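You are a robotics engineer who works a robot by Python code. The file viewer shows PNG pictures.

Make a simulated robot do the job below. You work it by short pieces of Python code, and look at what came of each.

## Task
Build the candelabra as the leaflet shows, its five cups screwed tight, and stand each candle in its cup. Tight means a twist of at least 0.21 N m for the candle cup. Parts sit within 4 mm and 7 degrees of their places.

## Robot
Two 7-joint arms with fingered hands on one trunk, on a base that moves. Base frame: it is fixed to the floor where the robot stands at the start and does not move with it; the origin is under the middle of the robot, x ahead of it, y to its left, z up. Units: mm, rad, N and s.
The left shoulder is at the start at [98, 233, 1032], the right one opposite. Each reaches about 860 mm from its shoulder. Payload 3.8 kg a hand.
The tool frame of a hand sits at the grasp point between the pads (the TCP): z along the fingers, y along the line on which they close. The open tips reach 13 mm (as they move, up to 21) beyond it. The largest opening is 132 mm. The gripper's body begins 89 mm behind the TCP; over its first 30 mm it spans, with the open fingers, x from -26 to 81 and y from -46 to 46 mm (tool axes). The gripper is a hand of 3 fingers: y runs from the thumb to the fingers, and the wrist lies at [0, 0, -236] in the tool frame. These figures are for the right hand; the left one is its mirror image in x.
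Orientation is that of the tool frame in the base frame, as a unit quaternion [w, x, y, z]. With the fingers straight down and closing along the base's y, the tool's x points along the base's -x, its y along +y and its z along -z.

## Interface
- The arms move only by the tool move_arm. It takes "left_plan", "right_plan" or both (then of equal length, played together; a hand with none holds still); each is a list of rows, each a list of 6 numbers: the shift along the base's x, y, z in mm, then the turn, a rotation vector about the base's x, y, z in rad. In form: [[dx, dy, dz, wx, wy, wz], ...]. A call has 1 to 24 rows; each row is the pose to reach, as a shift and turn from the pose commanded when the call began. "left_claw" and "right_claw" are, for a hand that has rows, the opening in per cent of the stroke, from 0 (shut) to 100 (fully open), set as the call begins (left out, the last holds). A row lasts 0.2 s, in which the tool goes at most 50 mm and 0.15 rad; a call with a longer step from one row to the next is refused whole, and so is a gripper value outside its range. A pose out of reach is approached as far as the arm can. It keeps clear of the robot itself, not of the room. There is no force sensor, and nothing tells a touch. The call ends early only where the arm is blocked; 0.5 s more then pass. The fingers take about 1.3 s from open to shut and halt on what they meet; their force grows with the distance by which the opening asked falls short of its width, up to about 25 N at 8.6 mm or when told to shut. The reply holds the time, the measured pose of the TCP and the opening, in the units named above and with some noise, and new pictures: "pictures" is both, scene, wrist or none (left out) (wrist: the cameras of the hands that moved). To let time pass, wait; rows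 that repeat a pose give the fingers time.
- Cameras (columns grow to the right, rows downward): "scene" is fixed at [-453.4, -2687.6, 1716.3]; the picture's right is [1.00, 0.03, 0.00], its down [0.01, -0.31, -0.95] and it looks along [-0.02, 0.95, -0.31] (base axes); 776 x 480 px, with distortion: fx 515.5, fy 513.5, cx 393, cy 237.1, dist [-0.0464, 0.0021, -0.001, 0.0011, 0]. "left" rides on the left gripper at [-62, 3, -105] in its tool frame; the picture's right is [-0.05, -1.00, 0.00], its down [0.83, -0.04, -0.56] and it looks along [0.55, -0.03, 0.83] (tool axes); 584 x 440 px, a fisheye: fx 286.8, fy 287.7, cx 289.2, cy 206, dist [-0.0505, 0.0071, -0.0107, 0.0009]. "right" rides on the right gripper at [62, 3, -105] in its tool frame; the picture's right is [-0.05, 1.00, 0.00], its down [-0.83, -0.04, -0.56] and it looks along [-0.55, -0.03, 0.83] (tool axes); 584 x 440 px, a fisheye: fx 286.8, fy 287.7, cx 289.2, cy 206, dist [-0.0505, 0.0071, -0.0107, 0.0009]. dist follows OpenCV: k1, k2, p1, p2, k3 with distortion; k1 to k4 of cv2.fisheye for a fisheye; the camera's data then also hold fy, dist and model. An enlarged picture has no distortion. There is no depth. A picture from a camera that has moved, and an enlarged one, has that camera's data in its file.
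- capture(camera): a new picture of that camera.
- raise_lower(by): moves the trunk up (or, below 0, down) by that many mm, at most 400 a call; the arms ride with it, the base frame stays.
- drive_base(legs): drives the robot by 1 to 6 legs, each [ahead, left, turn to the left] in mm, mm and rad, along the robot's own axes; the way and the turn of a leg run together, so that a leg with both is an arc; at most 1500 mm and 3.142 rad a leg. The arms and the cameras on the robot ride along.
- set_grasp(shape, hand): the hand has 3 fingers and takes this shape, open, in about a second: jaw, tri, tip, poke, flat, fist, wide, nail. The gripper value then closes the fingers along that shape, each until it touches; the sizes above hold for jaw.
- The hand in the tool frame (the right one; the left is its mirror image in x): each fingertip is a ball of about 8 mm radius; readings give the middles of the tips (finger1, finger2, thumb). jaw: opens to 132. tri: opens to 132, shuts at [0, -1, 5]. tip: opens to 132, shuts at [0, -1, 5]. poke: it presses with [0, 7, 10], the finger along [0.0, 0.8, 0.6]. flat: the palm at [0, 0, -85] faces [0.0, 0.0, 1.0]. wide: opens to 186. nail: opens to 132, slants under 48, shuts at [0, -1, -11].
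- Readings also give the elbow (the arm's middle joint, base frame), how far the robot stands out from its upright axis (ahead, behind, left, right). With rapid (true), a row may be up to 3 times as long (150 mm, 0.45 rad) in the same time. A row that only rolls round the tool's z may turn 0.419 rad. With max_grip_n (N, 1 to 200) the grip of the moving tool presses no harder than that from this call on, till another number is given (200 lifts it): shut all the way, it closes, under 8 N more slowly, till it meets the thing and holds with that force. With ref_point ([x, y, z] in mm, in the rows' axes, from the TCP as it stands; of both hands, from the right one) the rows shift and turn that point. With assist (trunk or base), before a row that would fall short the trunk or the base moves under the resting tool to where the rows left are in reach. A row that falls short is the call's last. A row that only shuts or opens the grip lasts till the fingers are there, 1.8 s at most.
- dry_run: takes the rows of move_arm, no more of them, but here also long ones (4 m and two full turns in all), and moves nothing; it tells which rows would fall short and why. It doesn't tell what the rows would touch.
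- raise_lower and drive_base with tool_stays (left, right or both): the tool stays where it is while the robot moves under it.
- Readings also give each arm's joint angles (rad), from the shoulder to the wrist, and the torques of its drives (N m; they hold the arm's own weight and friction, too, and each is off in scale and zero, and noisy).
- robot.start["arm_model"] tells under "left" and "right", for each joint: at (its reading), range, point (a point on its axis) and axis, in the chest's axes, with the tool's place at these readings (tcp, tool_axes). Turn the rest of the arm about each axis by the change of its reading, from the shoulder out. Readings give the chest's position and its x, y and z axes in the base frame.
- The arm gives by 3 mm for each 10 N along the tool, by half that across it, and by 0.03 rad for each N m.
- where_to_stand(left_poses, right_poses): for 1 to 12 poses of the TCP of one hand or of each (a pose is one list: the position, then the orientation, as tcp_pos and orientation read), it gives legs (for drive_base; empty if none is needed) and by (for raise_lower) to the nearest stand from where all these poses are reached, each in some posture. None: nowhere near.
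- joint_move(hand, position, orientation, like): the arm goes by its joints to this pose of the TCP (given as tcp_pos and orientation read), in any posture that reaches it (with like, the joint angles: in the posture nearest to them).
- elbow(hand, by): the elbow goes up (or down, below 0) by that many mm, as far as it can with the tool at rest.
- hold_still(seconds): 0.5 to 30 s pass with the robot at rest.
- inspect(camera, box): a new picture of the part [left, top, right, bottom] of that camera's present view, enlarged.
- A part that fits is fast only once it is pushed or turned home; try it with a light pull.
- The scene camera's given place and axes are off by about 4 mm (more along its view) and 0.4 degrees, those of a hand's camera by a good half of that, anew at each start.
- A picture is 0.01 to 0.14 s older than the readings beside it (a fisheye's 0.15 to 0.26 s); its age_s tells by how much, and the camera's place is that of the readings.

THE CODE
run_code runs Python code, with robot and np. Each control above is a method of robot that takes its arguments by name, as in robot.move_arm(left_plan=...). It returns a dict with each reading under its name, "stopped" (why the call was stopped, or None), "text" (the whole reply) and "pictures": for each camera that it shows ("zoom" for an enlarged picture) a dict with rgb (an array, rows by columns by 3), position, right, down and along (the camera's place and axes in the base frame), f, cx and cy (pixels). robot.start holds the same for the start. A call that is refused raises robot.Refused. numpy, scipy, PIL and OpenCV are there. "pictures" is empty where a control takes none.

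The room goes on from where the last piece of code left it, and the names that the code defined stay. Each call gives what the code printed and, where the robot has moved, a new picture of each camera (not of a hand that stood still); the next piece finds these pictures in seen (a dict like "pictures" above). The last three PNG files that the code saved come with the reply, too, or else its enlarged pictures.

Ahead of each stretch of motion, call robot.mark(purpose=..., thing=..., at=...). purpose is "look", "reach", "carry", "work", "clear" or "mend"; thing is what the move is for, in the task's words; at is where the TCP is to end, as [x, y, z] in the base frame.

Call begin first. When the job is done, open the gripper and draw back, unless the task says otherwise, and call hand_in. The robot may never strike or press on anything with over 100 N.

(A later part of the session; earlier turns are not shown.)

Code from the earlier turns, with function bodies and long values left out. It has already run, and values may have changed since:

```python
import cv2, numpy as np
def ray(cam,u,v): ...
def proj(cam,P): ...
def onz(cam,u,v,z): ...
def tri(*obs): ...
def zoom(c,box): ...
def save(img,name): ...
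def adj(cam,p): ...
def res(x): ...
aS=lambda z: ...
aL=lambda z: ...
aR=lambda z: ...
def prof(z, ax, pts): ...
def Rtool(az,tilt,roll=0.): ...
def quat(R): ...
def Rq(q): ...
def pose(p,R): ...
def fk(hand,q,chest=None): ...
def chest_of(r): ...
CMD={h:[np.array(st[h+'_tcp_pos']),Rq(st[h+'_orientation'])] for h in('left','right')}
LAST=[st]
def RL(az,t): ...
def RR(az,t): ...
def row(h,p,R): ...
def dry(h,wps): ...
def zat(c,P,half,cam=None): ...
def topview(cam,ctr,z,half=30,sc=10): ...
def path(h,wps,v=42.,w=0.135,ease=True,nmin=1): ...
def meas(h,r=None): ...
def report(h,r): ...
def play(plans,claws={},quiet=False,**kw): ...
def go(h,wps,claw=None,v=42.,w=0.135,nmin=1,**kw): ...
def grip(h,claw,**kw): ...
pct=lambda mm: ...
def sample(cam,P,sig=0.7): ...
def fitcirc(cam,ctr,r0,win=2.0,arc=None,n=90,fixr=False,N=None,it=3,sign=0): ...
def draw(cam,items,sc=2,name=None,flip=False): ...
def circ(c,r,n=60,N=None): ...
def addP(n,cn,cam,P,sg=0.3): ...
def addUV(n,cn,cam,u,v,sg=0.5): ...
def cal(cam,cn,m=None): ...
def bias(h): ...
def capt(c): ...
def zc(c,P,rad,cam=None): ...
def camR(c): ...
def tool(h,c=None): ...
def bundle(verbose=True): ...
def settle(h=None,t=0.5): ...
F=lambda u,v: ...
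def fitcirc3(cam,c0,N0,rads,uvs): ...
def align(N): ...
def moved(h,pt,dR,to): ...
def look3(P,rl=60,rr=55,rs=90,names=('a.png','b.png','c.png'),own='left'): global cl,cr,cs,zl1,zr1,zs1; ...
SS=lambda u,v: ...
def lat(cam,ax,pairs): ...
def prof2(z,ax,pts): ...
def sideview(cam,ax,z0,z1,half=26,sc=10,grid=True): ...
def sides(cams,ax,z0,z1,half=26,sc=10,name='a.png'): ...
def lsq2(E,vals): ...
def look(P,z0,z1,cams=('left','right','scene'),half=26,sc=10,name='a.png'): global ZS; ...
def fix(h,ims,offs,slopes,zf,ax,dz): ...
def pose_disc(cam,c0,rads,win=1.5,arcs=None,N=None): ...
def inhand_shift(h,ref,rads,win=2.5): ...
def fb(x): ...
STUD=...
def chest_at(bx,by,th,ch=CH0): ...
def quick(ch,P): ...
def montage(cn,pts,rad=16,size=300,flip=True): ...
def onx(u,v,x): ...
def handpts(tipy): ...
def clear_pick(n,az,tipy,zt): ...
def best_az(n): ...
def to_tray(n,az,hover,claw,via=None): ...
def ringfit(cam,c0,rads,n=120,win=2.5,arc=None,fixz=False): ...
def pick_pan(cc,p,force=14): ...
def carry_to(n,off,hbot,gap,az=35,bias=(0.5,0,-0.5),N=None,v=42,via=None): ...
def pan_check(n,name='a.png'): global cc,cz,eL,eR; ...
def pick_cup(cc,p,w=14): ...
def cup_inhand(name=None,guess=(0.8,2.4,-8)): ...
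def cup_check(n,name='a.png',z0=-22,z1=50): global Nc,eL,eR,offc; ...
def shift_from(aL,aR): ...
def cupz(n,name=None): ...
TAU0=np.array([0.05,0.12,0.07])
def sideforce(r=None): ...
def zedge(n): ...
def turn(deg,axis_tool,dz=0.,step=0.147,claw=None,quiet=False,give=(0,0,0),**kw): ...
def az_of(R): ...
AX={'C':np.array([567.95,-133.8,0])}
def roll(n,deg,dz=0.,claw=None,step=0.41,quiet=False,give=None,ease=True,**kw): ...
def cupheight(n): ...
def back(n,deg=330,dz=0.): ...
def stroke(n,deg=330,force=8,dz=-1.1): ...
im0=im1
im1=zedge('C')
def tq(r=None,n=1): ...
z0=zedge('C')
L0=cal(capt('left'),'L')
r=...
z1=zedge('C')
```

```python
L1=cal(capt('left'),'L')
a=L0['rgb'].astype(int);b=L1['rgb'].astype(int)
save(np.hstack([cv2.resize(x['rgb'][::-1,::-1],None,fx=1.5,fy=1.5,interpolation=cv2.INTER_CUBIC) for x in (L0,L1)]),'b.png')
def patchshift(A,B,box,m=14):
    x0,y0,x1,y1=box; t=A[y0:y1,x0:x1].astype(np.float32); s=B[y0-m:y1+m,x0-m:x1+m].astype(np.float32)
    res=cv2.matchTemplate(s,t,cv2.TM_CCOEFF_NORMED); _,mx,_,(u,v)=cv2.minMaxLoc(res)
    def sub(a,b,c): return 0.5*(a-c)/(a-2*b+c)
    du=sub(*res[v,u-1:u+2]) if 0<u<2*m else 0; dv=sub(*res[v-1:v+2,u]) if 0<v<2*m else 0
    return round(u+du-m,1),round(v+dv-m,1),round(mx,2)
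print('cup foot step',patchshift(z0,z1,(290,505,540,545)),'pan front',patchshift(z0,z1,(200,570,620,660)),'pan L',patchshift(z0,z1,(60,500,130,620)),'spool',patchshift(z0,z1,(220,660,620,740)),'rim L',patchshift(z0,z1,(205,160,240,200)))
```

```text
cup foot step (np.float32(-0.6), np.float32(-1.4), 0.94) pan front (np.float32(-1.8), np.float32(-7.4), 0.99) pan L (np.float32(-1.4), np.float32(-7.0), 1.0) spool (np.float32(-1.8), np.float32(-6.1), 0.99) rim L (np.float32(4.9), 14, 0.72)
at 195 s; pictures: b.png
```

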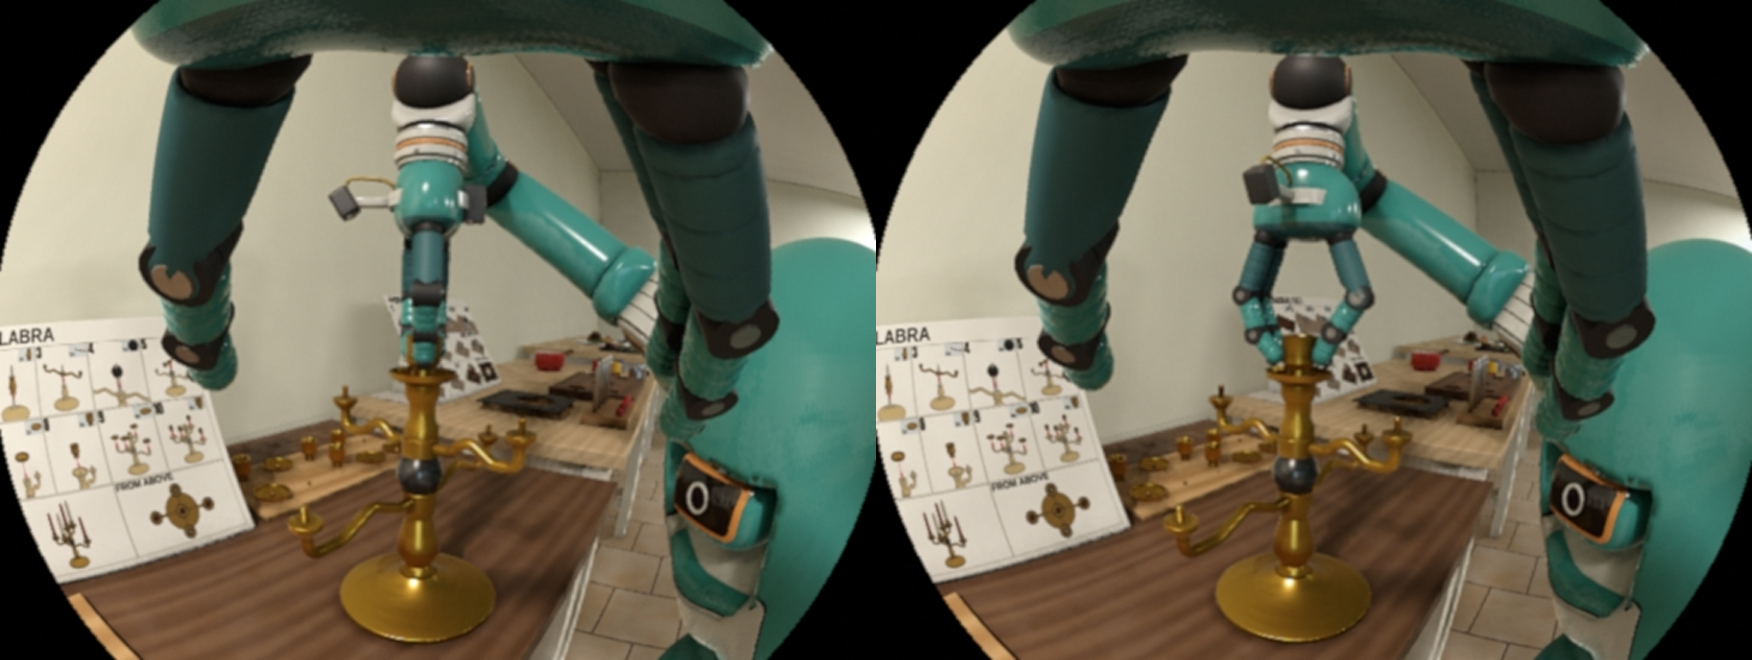

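```python
def sink(za,zb):
    a=patchshift(za,zb,(290,500,540,545),m=24); b=patchshift(za,zb,(200,570,620,660),m=24)
    return round(float(a[1]-b[1])/12,2),a[2],b[2]
r=roll('C',60,dz=-0.15,quiet=True); print('az',round(az_of(CMD['right'][1])),'tq %.2f'%tq(r),'q7',r['right_joint angles'][6],'w',r['right_width'],sideforce(r)[0].round(1))
z2=zedge('C'); print('sink',sink(z1,z2)); save(np.hstack([z1,z2]),'a.png')
```

```text
az -135 tq 0.17 q7 2.784 w 22.4 [-1.4  0.5  0. ]
sink (0.04, 0.93, 1.0)
at 196 s; pictures: scene, right, a.png
```

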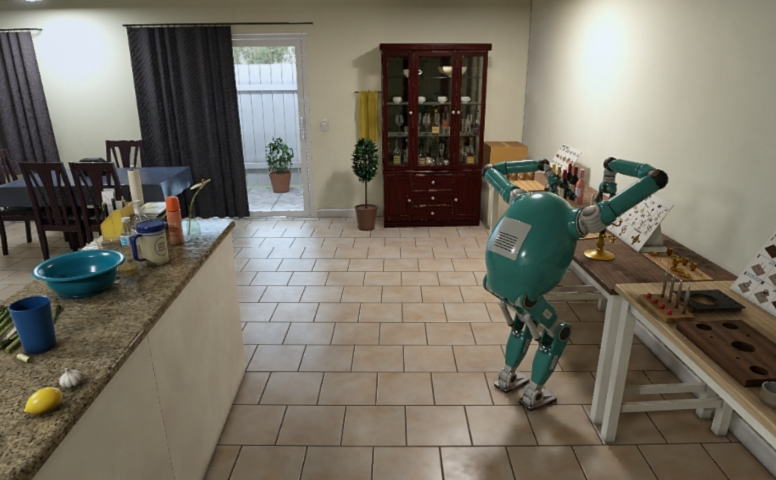

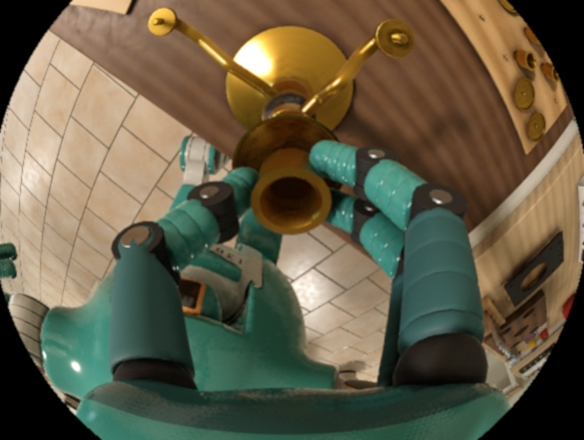

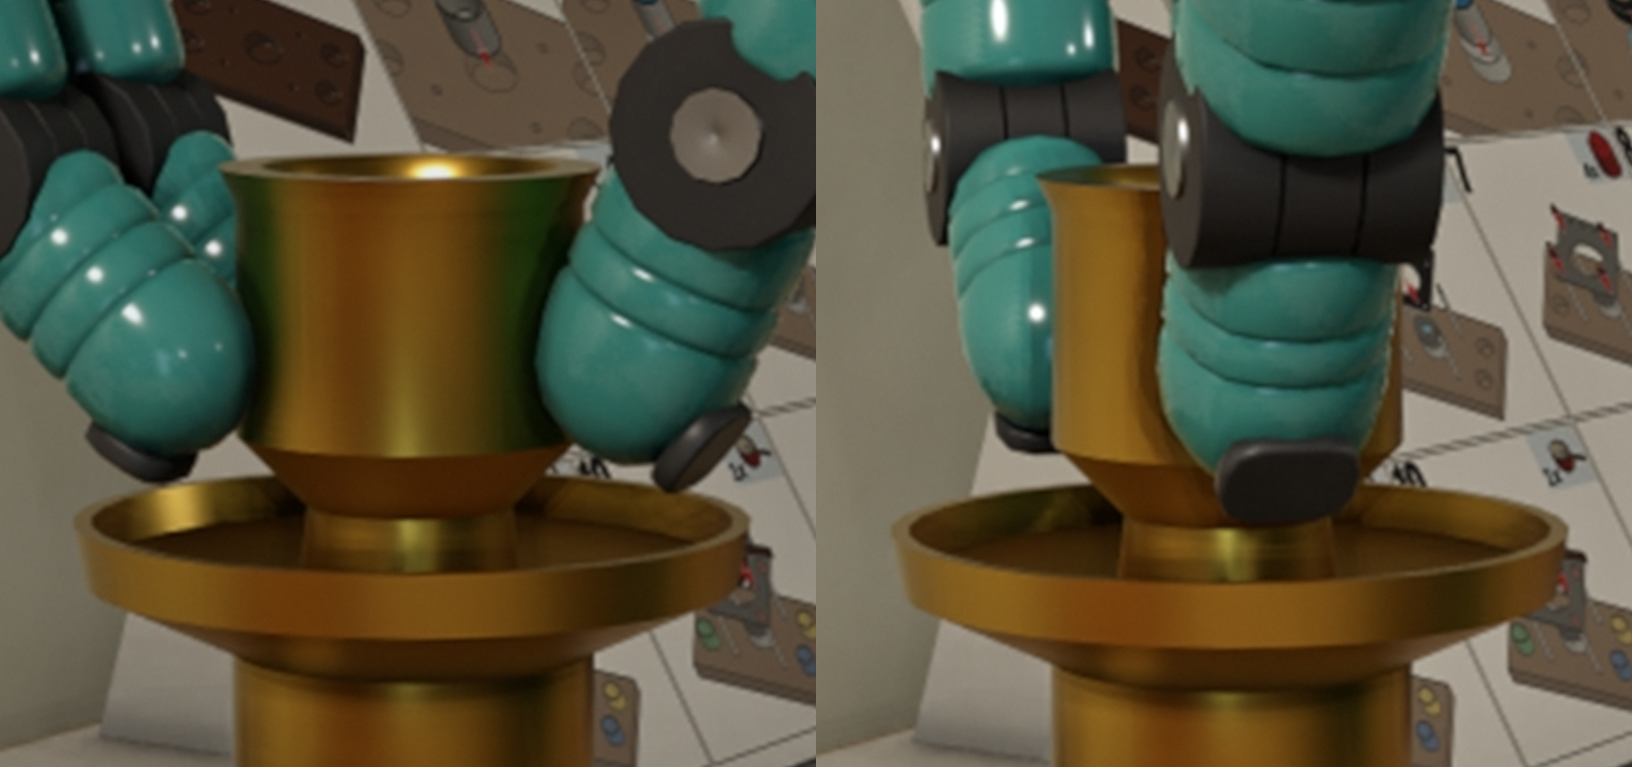

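```python
r=robot.capture(camera='left'); print(r.keys()); print(r['text'][:600])
L2=cal(capt('left'),'L')
def frame_shift(A,B):
    out={}
    for n in ['LP','SN','SF']:
        u,v=proj(A,STUD[n][None]-[0,0,10])[0]; u,v=int(round(u)),int(round(v))
        a=cv2.resize(A['rgb'],None,fx=3,fy=3,interpolation=cv2.INTER_CUBIC); b=cv2.resize(B['rgb'],None,fx=3,fy=3,interpolation=cv2.INTER_CUBIC)
        s=patchshift(a,b,(3*u-30,3*v-24,3*u+30,3*v+24),m=40); out[n]=(round(float(s[0])/3,1),round(float(s[1])/3,1),s[2])
    return out
print(frame_shift(L0,L1),frame_shift(L1,L2))
print(robot.start['arm_model']['right'])
```

```text
dict_keys(['stopped', 'text', 'taken', 'pictures'])
taken
{'LP': (0.1, 0.5, 0.96), 'SN': (0.4, 0.3, 0.96), 'SF': (0.2, 0.5, 0.98)} {'LP': (-0.3, -0.3, 0.96), 'SN': (-0.5, -0.3, 0.96), 'SF': (-0.5, -0.6, 0.97)}
{'at': [2.30925, 1.49173, -0.92223, 2.03837, 2.2232, -2.0101, -0.28885], 'range': [[-1.15192, 2.96706], [-0.40143, 2.56563], [-2.56563, 2.56563], [0.03491, 2.51327], [-2.86234, 2.86234], [-2.00713, 2.00713], [-3.00197, 3.00197]], 'point': [[20.0, -173.9, 0.0], [35.1, -232.8, 32.6], [61.6, -311.6, 82.2], [127.5, -478.7, 222.0], [136.8, -410.0, 293.7], [137.3, -234.5, 394.3], [165.6, -234.5, 347.2]], 'axis': [[0.0, -0.9553, 0.2955], [0.6731, -0.2185, -0.7065], [0.2736, -0.8139, 0.5125], [-0.9515, -0.151, 0.2682], [0.0025, 0.8676, 0.4972], [0.8222, -0.2848, 0.4929], [0.5141, -0.0001, -0.8577]], 'slides': [False, False, False, False, False, False, False], 'tcp': [258.8, -234.5, 191.6], 'tool_axes': [[-0.8577, -0.0001, -0.5141], [0.0, 1.0, -0.0001], [0.5141, -0.0001, -0.8577]]}
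at 196 s; pictures: none, as the robot has not moved
```

```python
r=grip('right',0,max_grip_n=24); print('tq %.2f'%tq(r))
for i in range(2):
    r=roll('C',6,quiet=True); p,R=meas('right',r); print('az',round(az_of(CMD['right'][1]),1),'meas az %.1f'%az_of(R),'tq %.2f'%tq(r),'q7',r['right_joint angles'][6],'w',r['right_width'],r['right_fingertips'],sideforce(r)[0].round(1))
    if tq(r)>0.33: break
L3=cal(capt('left'),'L'); print(frame_shift(L0,L3))
```

```text
right t 196.2 stopped None tcp [ 566.8 -131.2 1010. ] err [ 0.5  1.  -0.6] rot err deg [-0.19  0.17  0.43] w 21.0
   tips [[11.5, 17.4, 4.8], [-11.9, 17.9, 5.3], [0.0, -18.8, 4.1]] q [2.742, 1.143, -1.553, 2.011, 2.238, -1.571, 2.782] tau [14.38, 1.92, 7.06, -5.41, -0.29, -0.17, 0.15]
tq 0.08
az -141.0 meas az -140.6 tq 0.11 q7 2.869 w 21.0 [[11.5, 17.4, 4.8], [-11.9, 17.9, 5.3], [0.0, -18.8, 4.1]] [-0.5 -0.   0. ]
az -147.0 meas az -146.8 tq 0.14 q7 2.976 w 21.0 [[11.5, 17.4, 4.8], [-11.9, 17.9, 5.3], [0.0, -18.8, 4.1]] [-2.4  2.   0. ]
{'LP': (-0.1, 0.3, 0.97), 'SN': (-0.2, 0.1, 0.99), 'SF': (-0.4, 0.2, 0.99)}
at 197 s; pictures: scene, right
```

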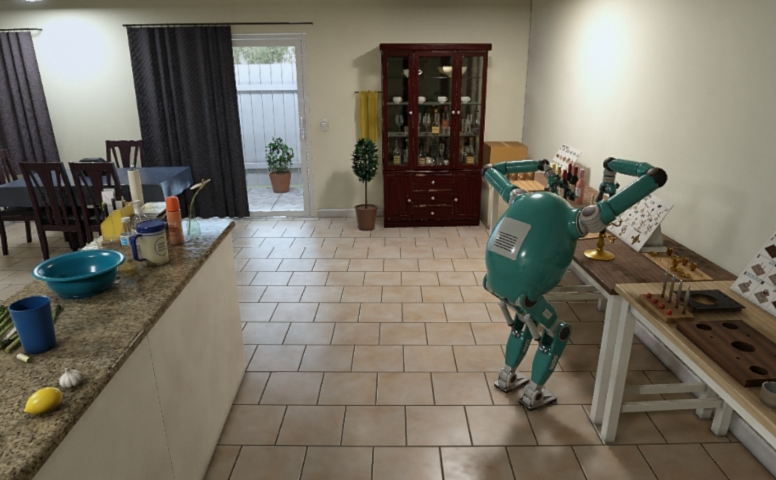

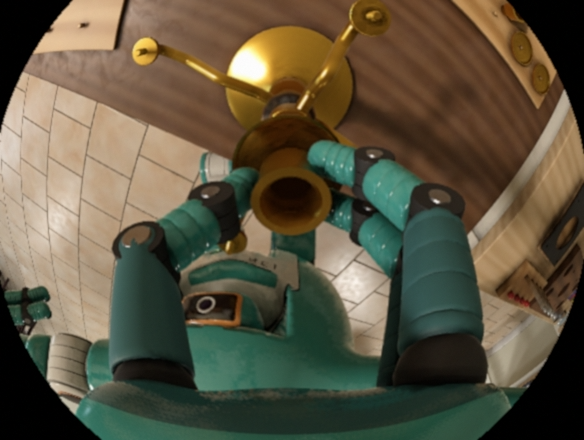

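```python
r=back('C',200,dz=0.8); report('right',r); print('free tq %.2f'%tq(r))
r=grip('right',0,max_grip_n=24); print('tq %.2f'%tq(r))
za=zedge('C')
for i in range(5):
    r=roll('C',12,quiet=True); p,R=meas('right',r); print('az',round(az_of(CMD['right'][1]),1),'meas az %.1f'%az_of(R),'tq %.2f'%tq(r),'q7',r['right_joint angles'][6],'w',r['right_width'],r['right_fingertips'],sideforce(r)[0].round(1))
    if tq(r)>0.30: break
L3=cal(capt('left'),'L'); print(frame_shift(L0,L3)); zb=zedge('C'); print(sink(za,zb)); save(np.hstack([za,zb]),'a.png')
```

```text
right t 201.5 stopped None tcp [ 568.9 -134.1 1011.8] err [0.2 0.2 0.4] rot err deg [0.05 0.15 0.23] w 39.3
   tips [[11.6, 28.7, 4.7], [-11.8, 28.4, 5.4], [-0.4, -29.0, 3.6]] q [2.354, 1.075, -1.058, 2.012, 2.1, -1.826, -0.325] tau [13.27, 2.41, 5.51, -2.71, 0.08, -0.01, 0.09]
free tq 0.02
right t 203.2 stopped None tcp [ 569.2 -134.4 1011.4] err [ 0.5 -0.1  0. ] rot err deg [ 0.21  0.1  -0.18] w 21.7
   tips [[11.4, 17.8, 4.8], [-12.6, 17.9, 5.8], [-0.7, -18.6, 3.8]] q [2.354, 1.077, -1.058, 2.012, 2.1, -1.826, -0.319] tau [13.36, 2.51, 6.26, -2.43, 0.07, 0.5, 0.06]
tq -0.01
az 41.0 meas az 41.2 tq 0.19 q7 -0.136 w 21.8 [[12.1, 17.5, 5.2], [-12.6, 17.9, 5.8], [-0.7, -18.6, 3.8]] [ 2.6 -2.6  0. ]
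az 29.0 meas az 29.3 tq 0.13 q7 0.063 w 21.8 [[12.1, 17.5, 5.2], [-12.6, 17.9, 5.8], [-0.7, -18.6, 3.8]] [ 3.  -0.7  0. ]
az 17.0 meas az 17.1 tq 0.22 q7 0.269 w 21.9 [[12.1, 17.5, 5.2], [-12.6, 17.9, 5.8], [0.5, -18.3, 2.9]] [ 2.6 -0.7  0. ]
az 5.0 meas az 5.3 tq 0.19 q7 0.461 w 21.9 [[12.1, 17.5, 5.2], [-12.6, 17.9, 5.8], [0.5, -18.3, 2.9]] [ 2.9 -0.5  0. ]
az -7.0 meas az -6.8 tq 0.24 q7 0.661 w 21.8 [[12.1, 17.5, 5.2], [-12.6, 17.9, 5.8], [0.5, -18.3, 2.9]] [ 3.1 -0.7  0. ]
{'LP': (0.2, 0.2, 0.97), 'SN': (0.5, -0.2, 0.94), 'SF': (-0.7, 0.3, 0.99)}
(-0.01, 0.97, 0.99)
at 206 s; pictures: scene, right, a.png
```

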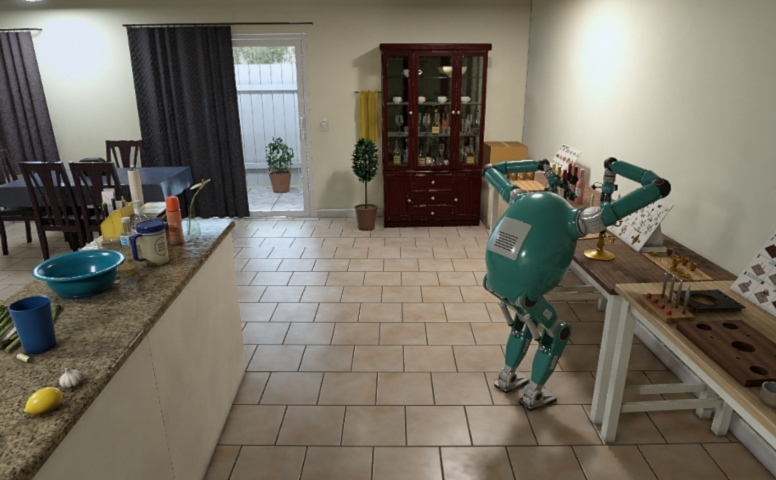

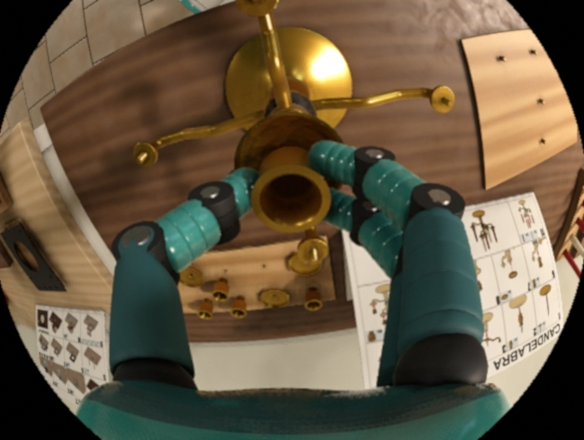

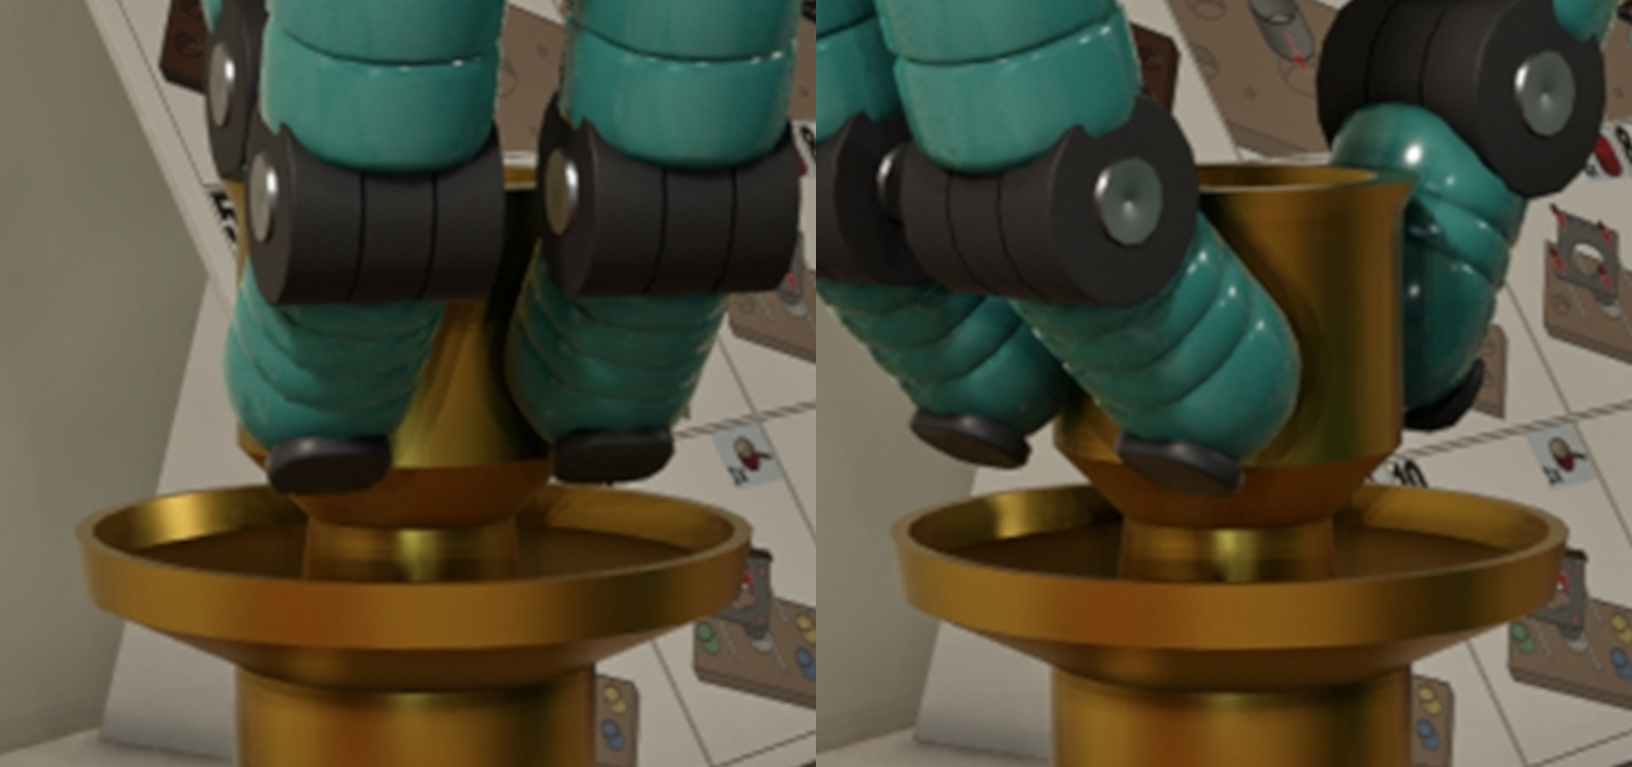

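```python
def cupzoom():
    ims=[zoom('right',[240,150,345,245])['rgb'].astype(float) for _ in range(4)]
    return np.mean(ims,0)
ca=cupzoom()
r=roll('C',20,quiet=True); p,R=meas('right',r); print('az',round(az_of(CMD['right'][1]),1),'meas az %.1f'%az_of(R),'tq %.2f'%tq(r),'q7',r['right_joint angles'][6],'w',r['right_width'],r['right_fingertips'],sideforce(r)[0].round(1))
cb=cupzoom()
def enh(x): 
    g=x.mean(2); g=np.log(g+8); h=g-cv2.GaussianBlur(g,(0,0),12); return np.clip(128+h*900,0,255).astype(np.uint8)
save(np.vstack([np.hstack([np.clip(ca*1.8,0,255),np.clip(cb*1.8,0,255)]).astype(np.uint8),np.dstack([np.hstack([enh(ca),enh(cb)])]*3)]),'a.png')
L3=cal(capt('left'),'L'); print(frame_shift(L0,L3))
```

```text
az -27.0 meas az -26.6 tq 0.25 q7 0.995 w 21.8 [[12.1, 17.5, 5.2], [-12.6, 17.9, 5.8], [0.5, -18.3, 2.9]] [-0.1 -2.9  0. ]
{'LP': (0.7, 0.1, 0.97), 'SN': (0.7, -0.7, 0.94), 'SF': (-0.7, 0.0, 0.99)}
at 207 s; pictures: scene, right, a.png
```

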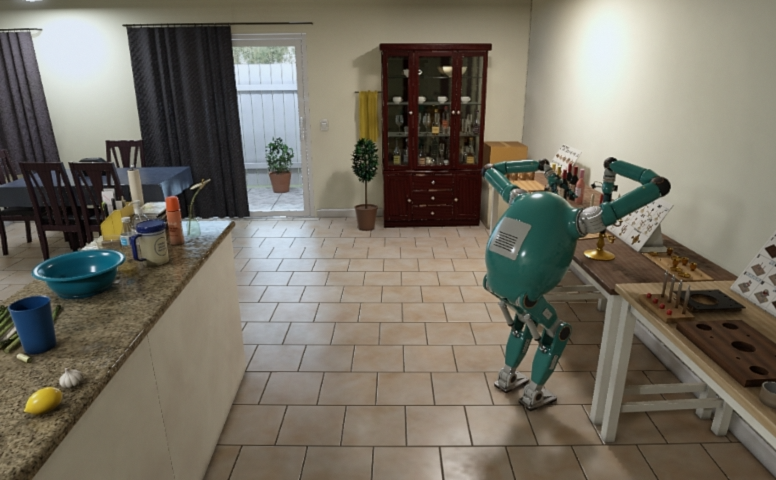

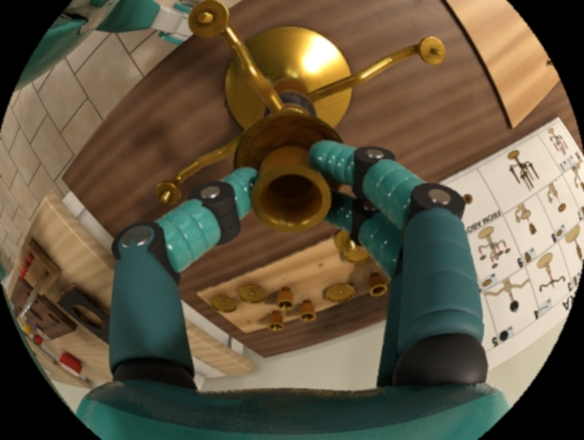

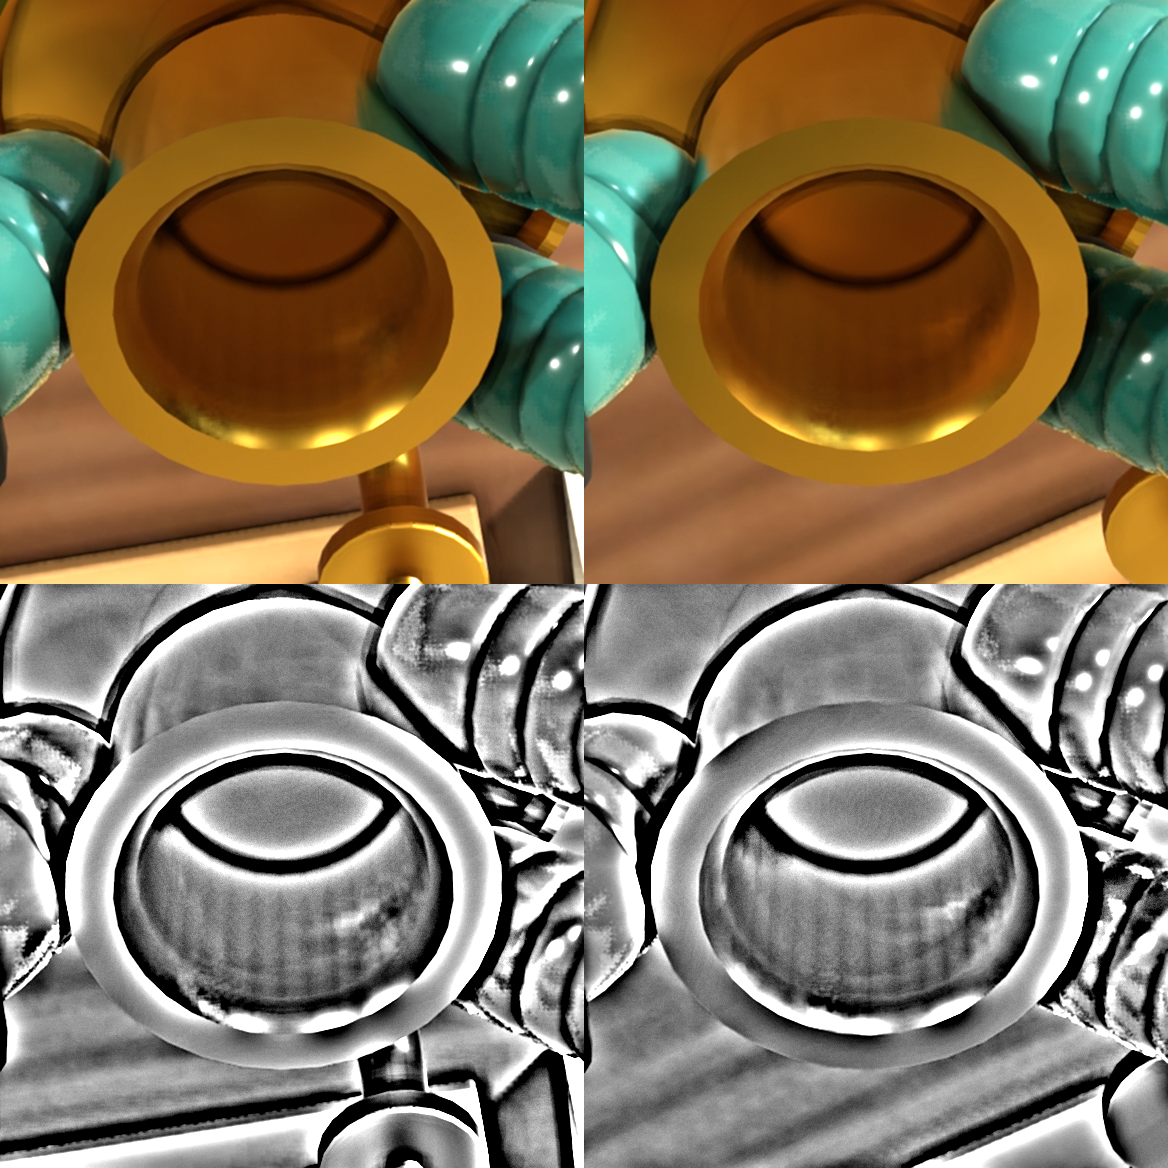

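```python
def hp(x,s0=1.5,s1=10):
    g=np.log(x.mean(2)+8); return (cv2.GaussianBlur(g,(0,0),s0)-cv2.GaussianBlur(g,(0,0),s1)).astype(np.float32)
A_,B_=hp(ca),hp(cb)
print(patchshift(A_,B_,(200,315,340,385),m=70))
print(patchshift(A_,B_,(190,40,330,90),m=30))
pa=A_[315:385,130:440].mean(0); pb=B_[315:385,130:440].mean(0)
def rimphase(im):
    g=im[...,0]-0.0*im[...,2]
    # outer rim edge, lower part; polygon phase
    c=np.array([284,301.]); th=np.radians(np.arange(20,160,0.5)); out=[]
    for t in th:
        rr=np.arange(0.9,1.1,0.001); P=c+np.c_[217*np.cos(t)*rr,184*np.sin(t)*rr]
        v=cv2.remap((im[...,1]-im[...,2]).astype(np.float32),P[:,0].astype(np.float32)[None],P[:,1].astype(np.float32)[None],cv2.INTER_LINEAR)[0]
        d=-np.gradient(cv2.GaussianBlur(v[None],(0,0),4)[0]); k=np.argmax(d); w=np.clip(d-0.5*d[k],0,None)*(abs(np.arange(len(d))-k)<15); out.append((w*rr).sum()/w.sum()*200)
    out=np.array(out); return np.degrees(th),out-np.polyval(np.polyfit(th,out,8),th)
import matplotlib; matplotlib.use('Agg'); import matplotlib.pyplot as plt
```

```text
(np.float32(3.7), np.float32(7.5), 0.68)
(np.float32(-3.1), np.float32(1.1), 0.93)
Traceback (most recent call last):
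  File "code107", line 17, in <module>
    import matplotlib; matplotlib.use('Agg'); import matplotlib.pyplot as plt
    ^^^^^^^^^^^^^^^^^
ModuleNotFoundError: No module named 'matplotlib'
at 207 s; pictures: none, as the robot has not moved
```

```python
def plot(series,W=1200,H=260):
    im=np.full((H,W,3),255,np.uint8); lo=min(s.min() for s in series); hi=max(s.max() for s in series)
    for s,c in zip(series,[(255,0,0),(0,0,255),(0,150,0)]):
        pts=np.c_[np.linspace(0,W-1,len(s)),H-5-(s-lo)/(hi-lo)*(H-10)].astype(np.int32); cv2.polylines(im,[pts],False,c,1)
    return im
ta,fa=rimphase(ca); tb,fb=rimphase(cb)
for N in range(20,66,4):
    za_=np.sum(fa*np.exp(1j*N*np.radians(ta))); zb_=np.sum(fb*np.exp(1j*N*np.radians(tb)))
    print(N,round(abs(za_),1),round(abs(zb_),1),round(np.degrees(np.angle(za_))/N,2),round(np.degrees(np.angle(zb_))/N,2))
save(np.vstack([plot([pa,pb]),plot([fa,fb])]),'a.png')
```

```text
20 54.8 1.0 3.53 -8.03
24 60.2 5.1 -2.47 6.67
28 53.7 5.1 6.12 -1.41
32 66.7 9.4 1.46 -0.14
36 51.4 17.9 -1.69 -0.31
40 42.6 5.5 3.95 -1.18
44 43.5 1.9 0.74 2.84
48 38.4 3.7 -2.12 2.57
52 32.4 1.7 2.63 -0.79
56 33.2 0.2 0.14 2.16
60 27.5 0.9 -1.99 2.37
64 27.5 1.2 1.95 2.31
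at 207 s; pictures: a.png
```

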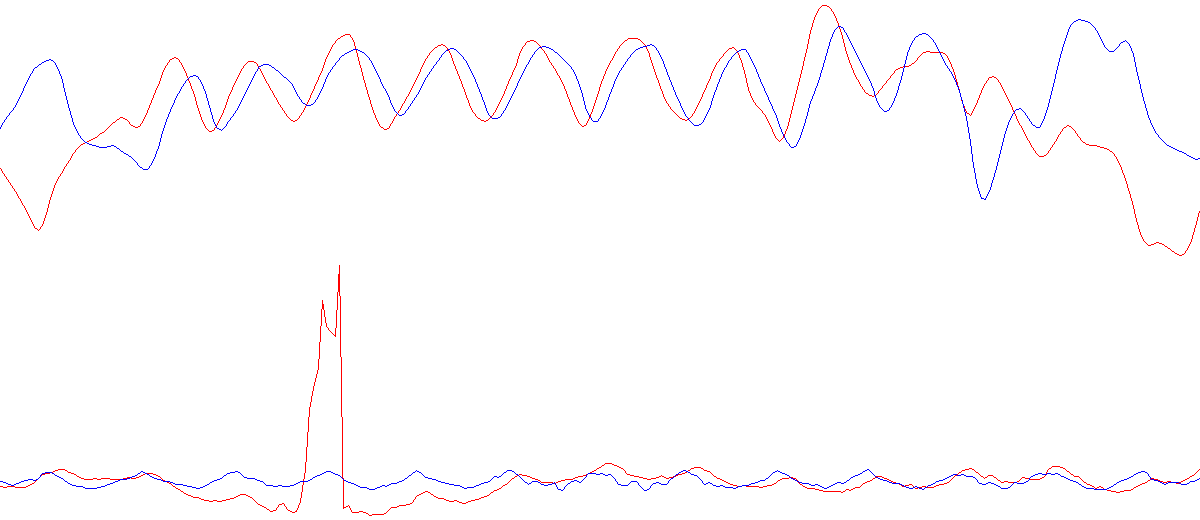

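```python
def facet(im):
    p=hp(im)[315:385,200:370].mean(0); x=np.arange(200,370)+.5; th=np.degrees(np.arcsin((x-284)/145))
    z=np.sum(p*np.hanning(len(p))*np.exp(2j*np.pi*th/10)); return round(float(np.degrees(np.angle(z))/36),1),round(float(abs(z)),2)
print(facet(ca),facet(cb))
for i in range(3):
    r=roll('C',15,quiet=True); p,R=meas('right',r); cc_=cupzoom(); L3=cal(capt('left'),'L')
    print('az',round(az_of(CMD['right'][1]),1),'meas az %.1f'%az_of(R),'tq %.2f'%tq(r),'q7',r['right_joint angles'][6],'w',r['right_width'],sideforce(r)[0].round(1),facet(cc_),frame_shift(L0,L3))
    fs=frame_shift(L0,L3)
    if tq(r)>0.34 or abs(fs['SF'][0])>2.5: break
```

```text
(3.7, 0.59) (-4.9, 0.53)
az -42.0 meas az -41.6 tq 0.17 q7 1.237 w 21.6 [ 1.2 -0.2  0. ] (-2.5, 0.47) {'LP': (0.6, 0.1, 0.98), 'SN': (0.9, -0.7, 0.94), 'SF': (-0.9, 0.1, 0.99)}
az -57.0 meas az -56.6 tq 0.32 q7 1.487 w 21.3 [ 0.4 -0.3  0. ] (-3.2, 0.44) {'LP': (0.7, 0.1, 0.97), 'SN': (1.0, -0.9, 0.93), 'SF': (-1.1, 0.1, 0.99)}
az -72.0 meas az -71.6 tq 0.20 q7 1.731 w 21.6 [2.1 1.1 0. ] (-0.1, 0.4) {'LP': (0.5, 0.1, 0.97), 'SN': (1.0, -0.9, 0.95), 'SF': (-1.6, 0.1, 0.99)}
at 209 s; pictures: scene, right, 658_zoom.png, 659_zoom.png, 660_zoom.png
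```

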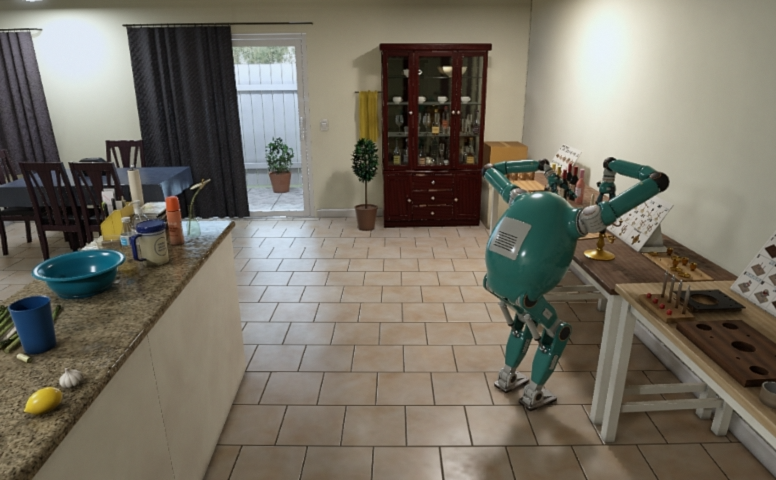

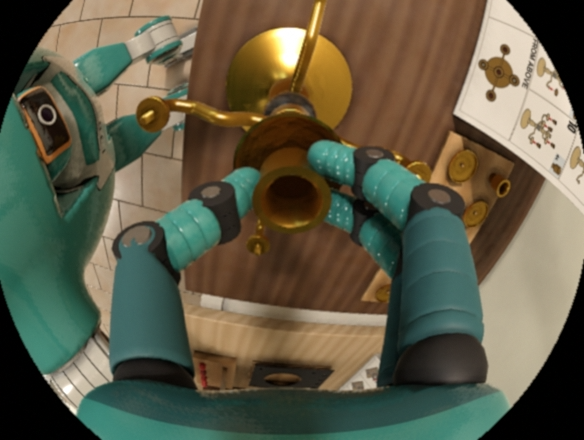

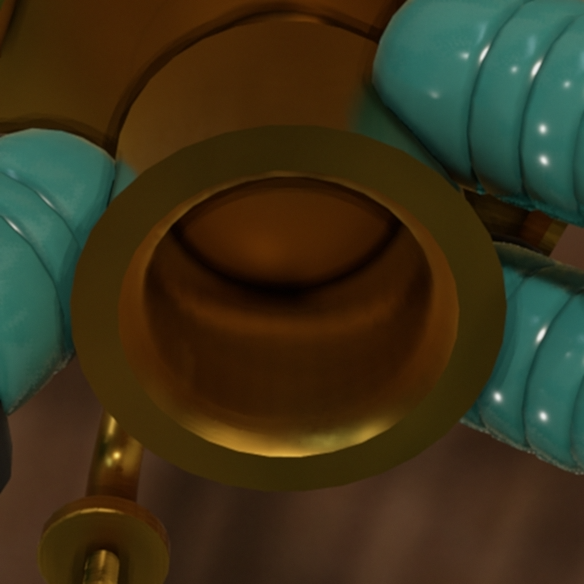

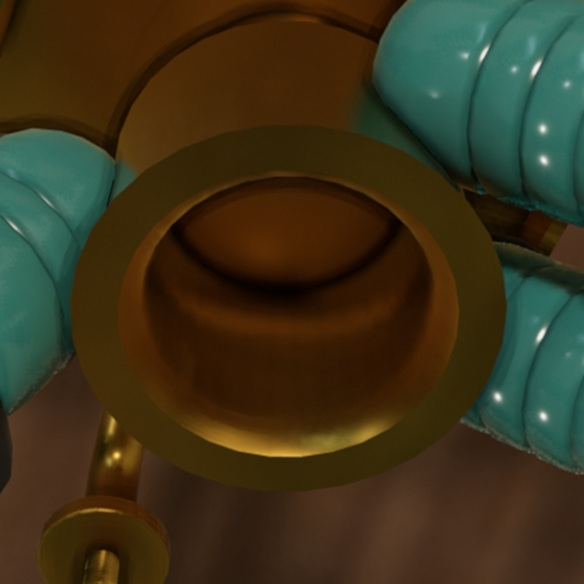

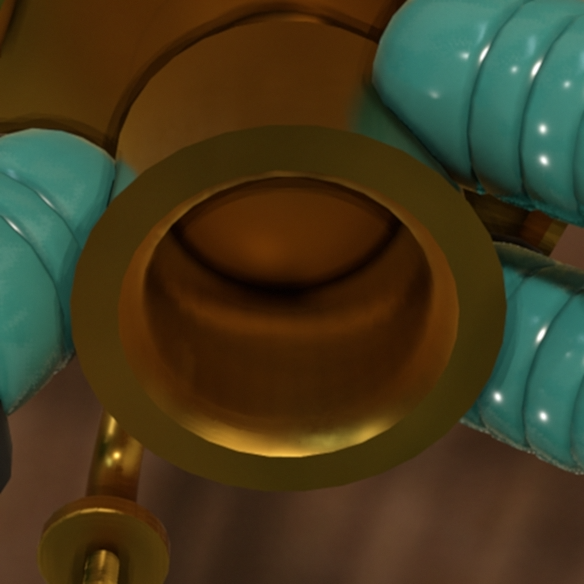

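```python
r=robot.dry_run(right_plan=[[0,0,0,0,0,0]]); print(r.keys(), r['text'][:300])
def tavg(n=5):
    T=[]
    for i in range(n):
        r=robot.hold_still(seconds=0.5); LAST[0]=r; T.append(r['right_joint torques'][6])
    print('tau7',T,'net mean %.3f'%(np.mean(T)-TAU0[2])); return np.mean(T)-TAU0[2]
tavg(6)
cd=cupzoom(); print(facet(cd))
ims=[ca,cb,cc_,cd]
save(np.vstack([np.hstack([enh(x) for x in ims[:2]]),np.hstack([enh(x) for x in ims[2:]])]),'a.png')
```

```text
dict_keys(['stopped', 'text', 'every row is in reach', 'right fingertips at the last pose, as now bent (base frame)', 'pictures']) every row is in reach
right fingertips at the last pose, as now bent (base frame): [[578.0, -116.0, 1006.0], [587.0, -139.0, 1006.0], [549.0, -139.0, 1008.0]]
tau7 [0.33, 0.36, 0.34, 0.34, 0.29, 0.3] net mean 0.257
(-0.4, 0.42)
at 212 s; pictures: scene, a.png
```

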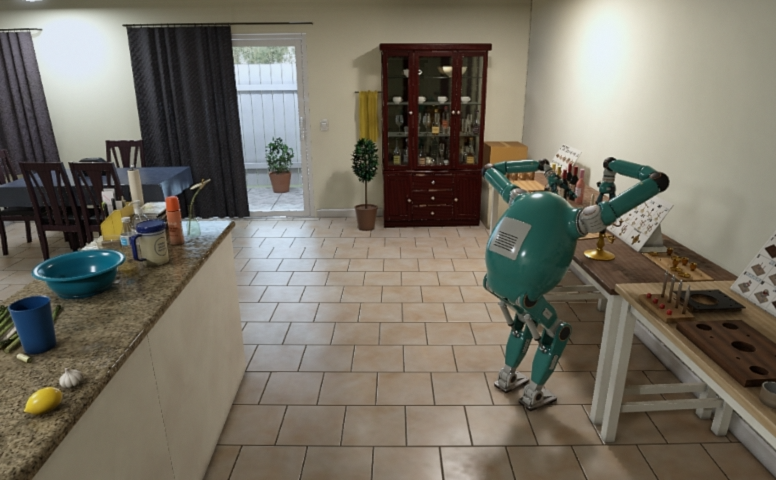

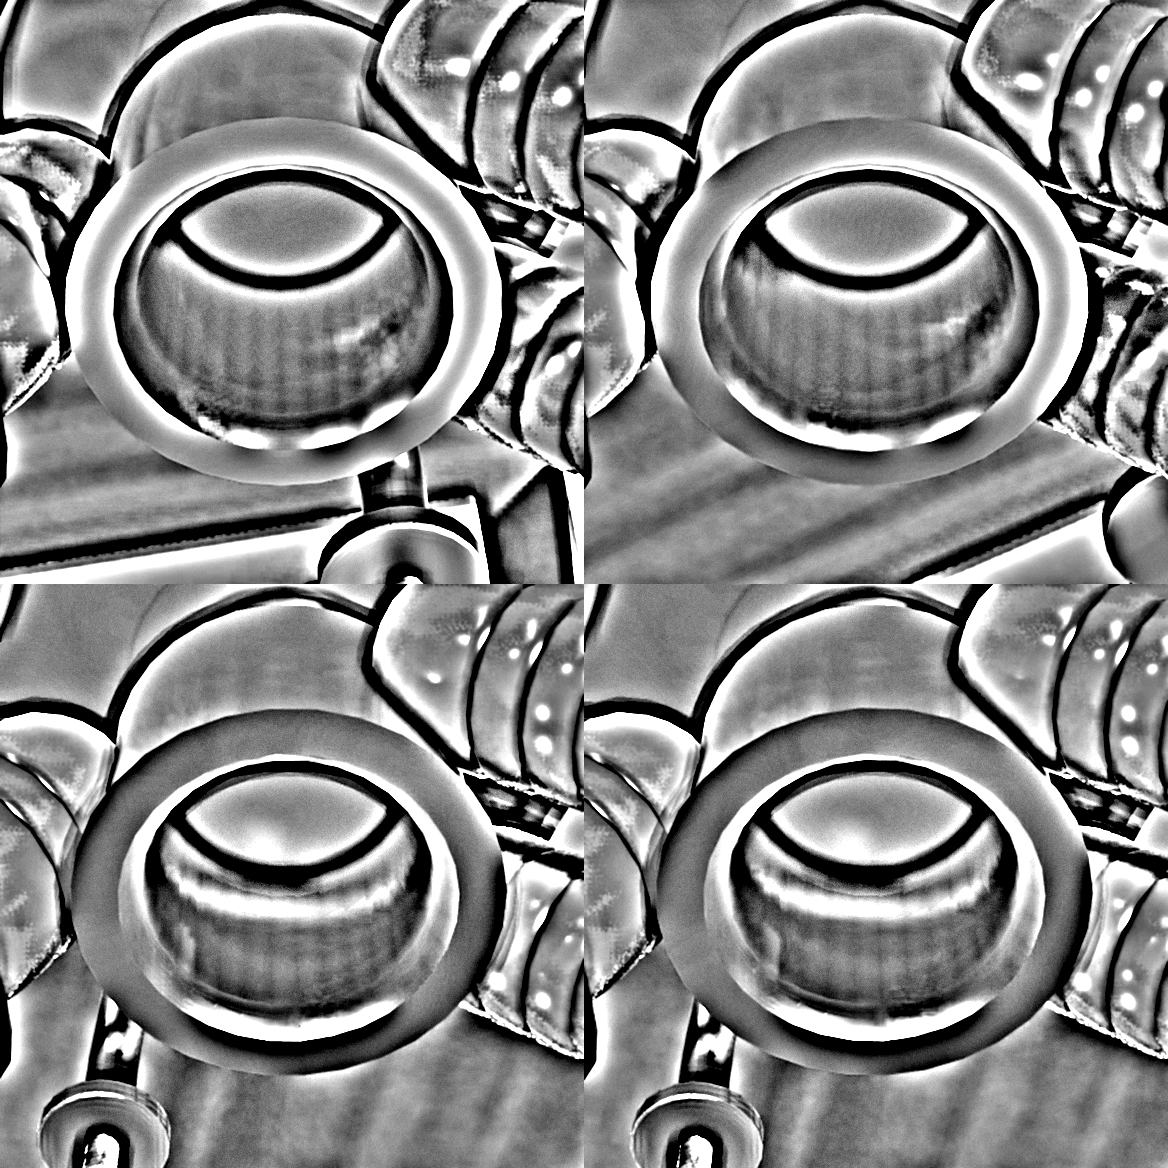

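```python
def cupctr(im):
    g=(im[...,0]-im[...,2]).astype(np.float32); return g
def facet2(im,ref):
    s=patchshift(hp(ref),hp(im),(215,150,355,200),m=14)   # inner rim edge, near side
    s2=patchshift(hp(ref),hp(im),(100,250,150,350),m=14); s3=patchshift(hp(ref),hp(im),(430,250,480,350),m=14)
    dx=(s2[0]+s3[0])/2
    p=hp(im)[335:390,205:375].mean(0); x=np.arange(205,375)+.5; th=np.degrees(np.arcsin((x-288-dx)/145))
    z=np.sum(p*np.hanning(len(p))*np.exp(2j*np.pi*th/10)); return round(float(np.degrees(np.angle(z))/36),1),round(float(abs(z)),2),round(float(dx),1)
print(facet2(cd,cd))
for i in range(3):
    r=roll('C',4,quiet=True,claw=0,max_grip_n=200); p,R=meas('right',r); ce=cupzoom(); L3=cal(capt('left'),'L')
    print('az',round(az_of(CMD['right'][1]),1),'meas az %.1f'%az_of(R),'tq %.2f'%tq(r),'q7',r['right_joint angles'][6],'w',r['right_width'],sideforce(r)[0].round(1),facet2(ce,cd),frame_shift(L0,L3))
save(np.hstack([enh(cd),enh(ce)]),'a.png')
```

```text
(-2.0, 0.43, 0.0)
az -76.0 meas az -75.1 tq 0.28 q7 1.789 w 21.5 [1.4 0.7 0. ] (-1.5, 0.42, -0.8) {'LP': (0.9, 0.3, 0.97), 'SN': (1.6, -1.2, 0.95), 'SF': (-2.6, 0.6, 0.98)}
az -80.0 meas az -79.1 tq 0.34 q7 1.857 w 21.6 [0.5 0.6 0. ] (-0.2, 0.44, 0.2) {'LP': (1.0, 0.3, 0.97), 'SN': (1.8, -1.2, 0.95), 'SF': (-2.9, 0.4, 0.99)}
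az -84.0 meas az -83.2 tq 0.31 q7 1.93 w 21.5 [-0.   0.3  0. ] (0.2, 0.47, -2.9) {'LP': (1.1, 0.3, 0.97), 'SN': (2.2, -1.8, 0.93), 'SF': (-3.3, 0.5, 0.99)}
at 214 s; pictures: scene, right, a.png
```

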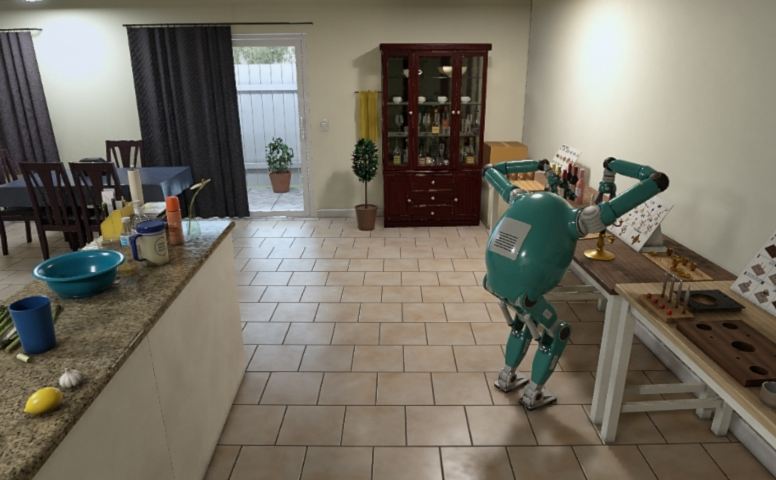

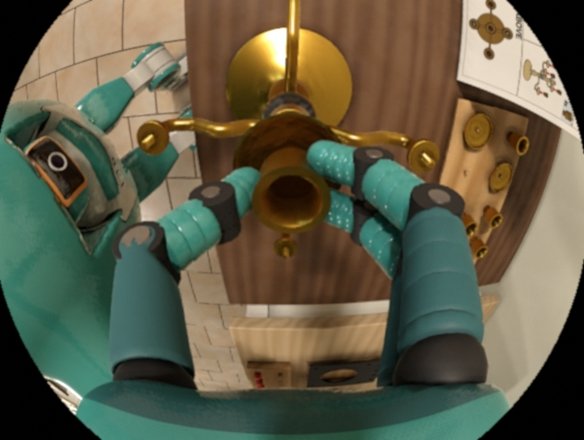

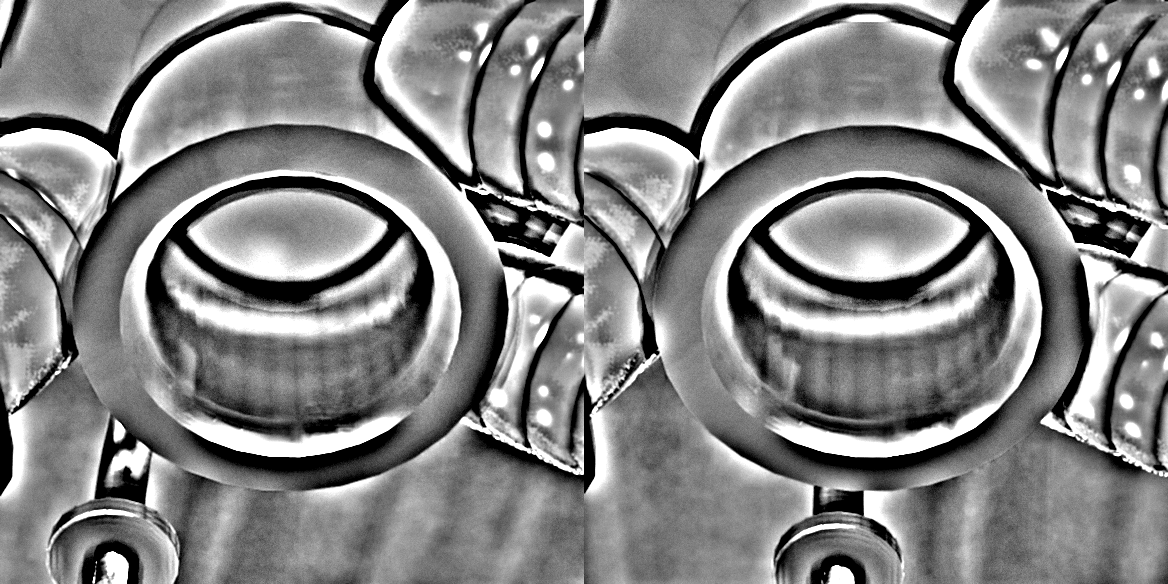

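```python
tavg(3)
cr=capt('right'); cl=capt('left')
tiles=[];ZZ={}
for n in ['SF','SN','LP','LM']:
    row_=[]
    for cn,k,c in(('right','R',cr),('left','L',cl)):
        try:
            z=cal(zc(cn,STUD[n]-[0,0,8],24,c),k); ZZ[n,k]=z
            im=draw(z,[(circ(STUD[n]-[0,0,12],12),(255,0,0)),(circ(STUD[n],3),(0,255,0))],sc=1,flip=True); row_.append(cv2.resize(im,(400,400)))
        except Exception as e: print(n,cn,e); row_.append(np.zeros((400,400,3),np.uint8))
    tiles.append(np.vstack(row_))
save(np.hstack(tiles),'a.png')
```

```text
tau7 [0.39, 0.41, 0.39] net mean 0.327
LP right -18 is not a number from 0 to 440
at 215 s; pictures: scene, a.png
```

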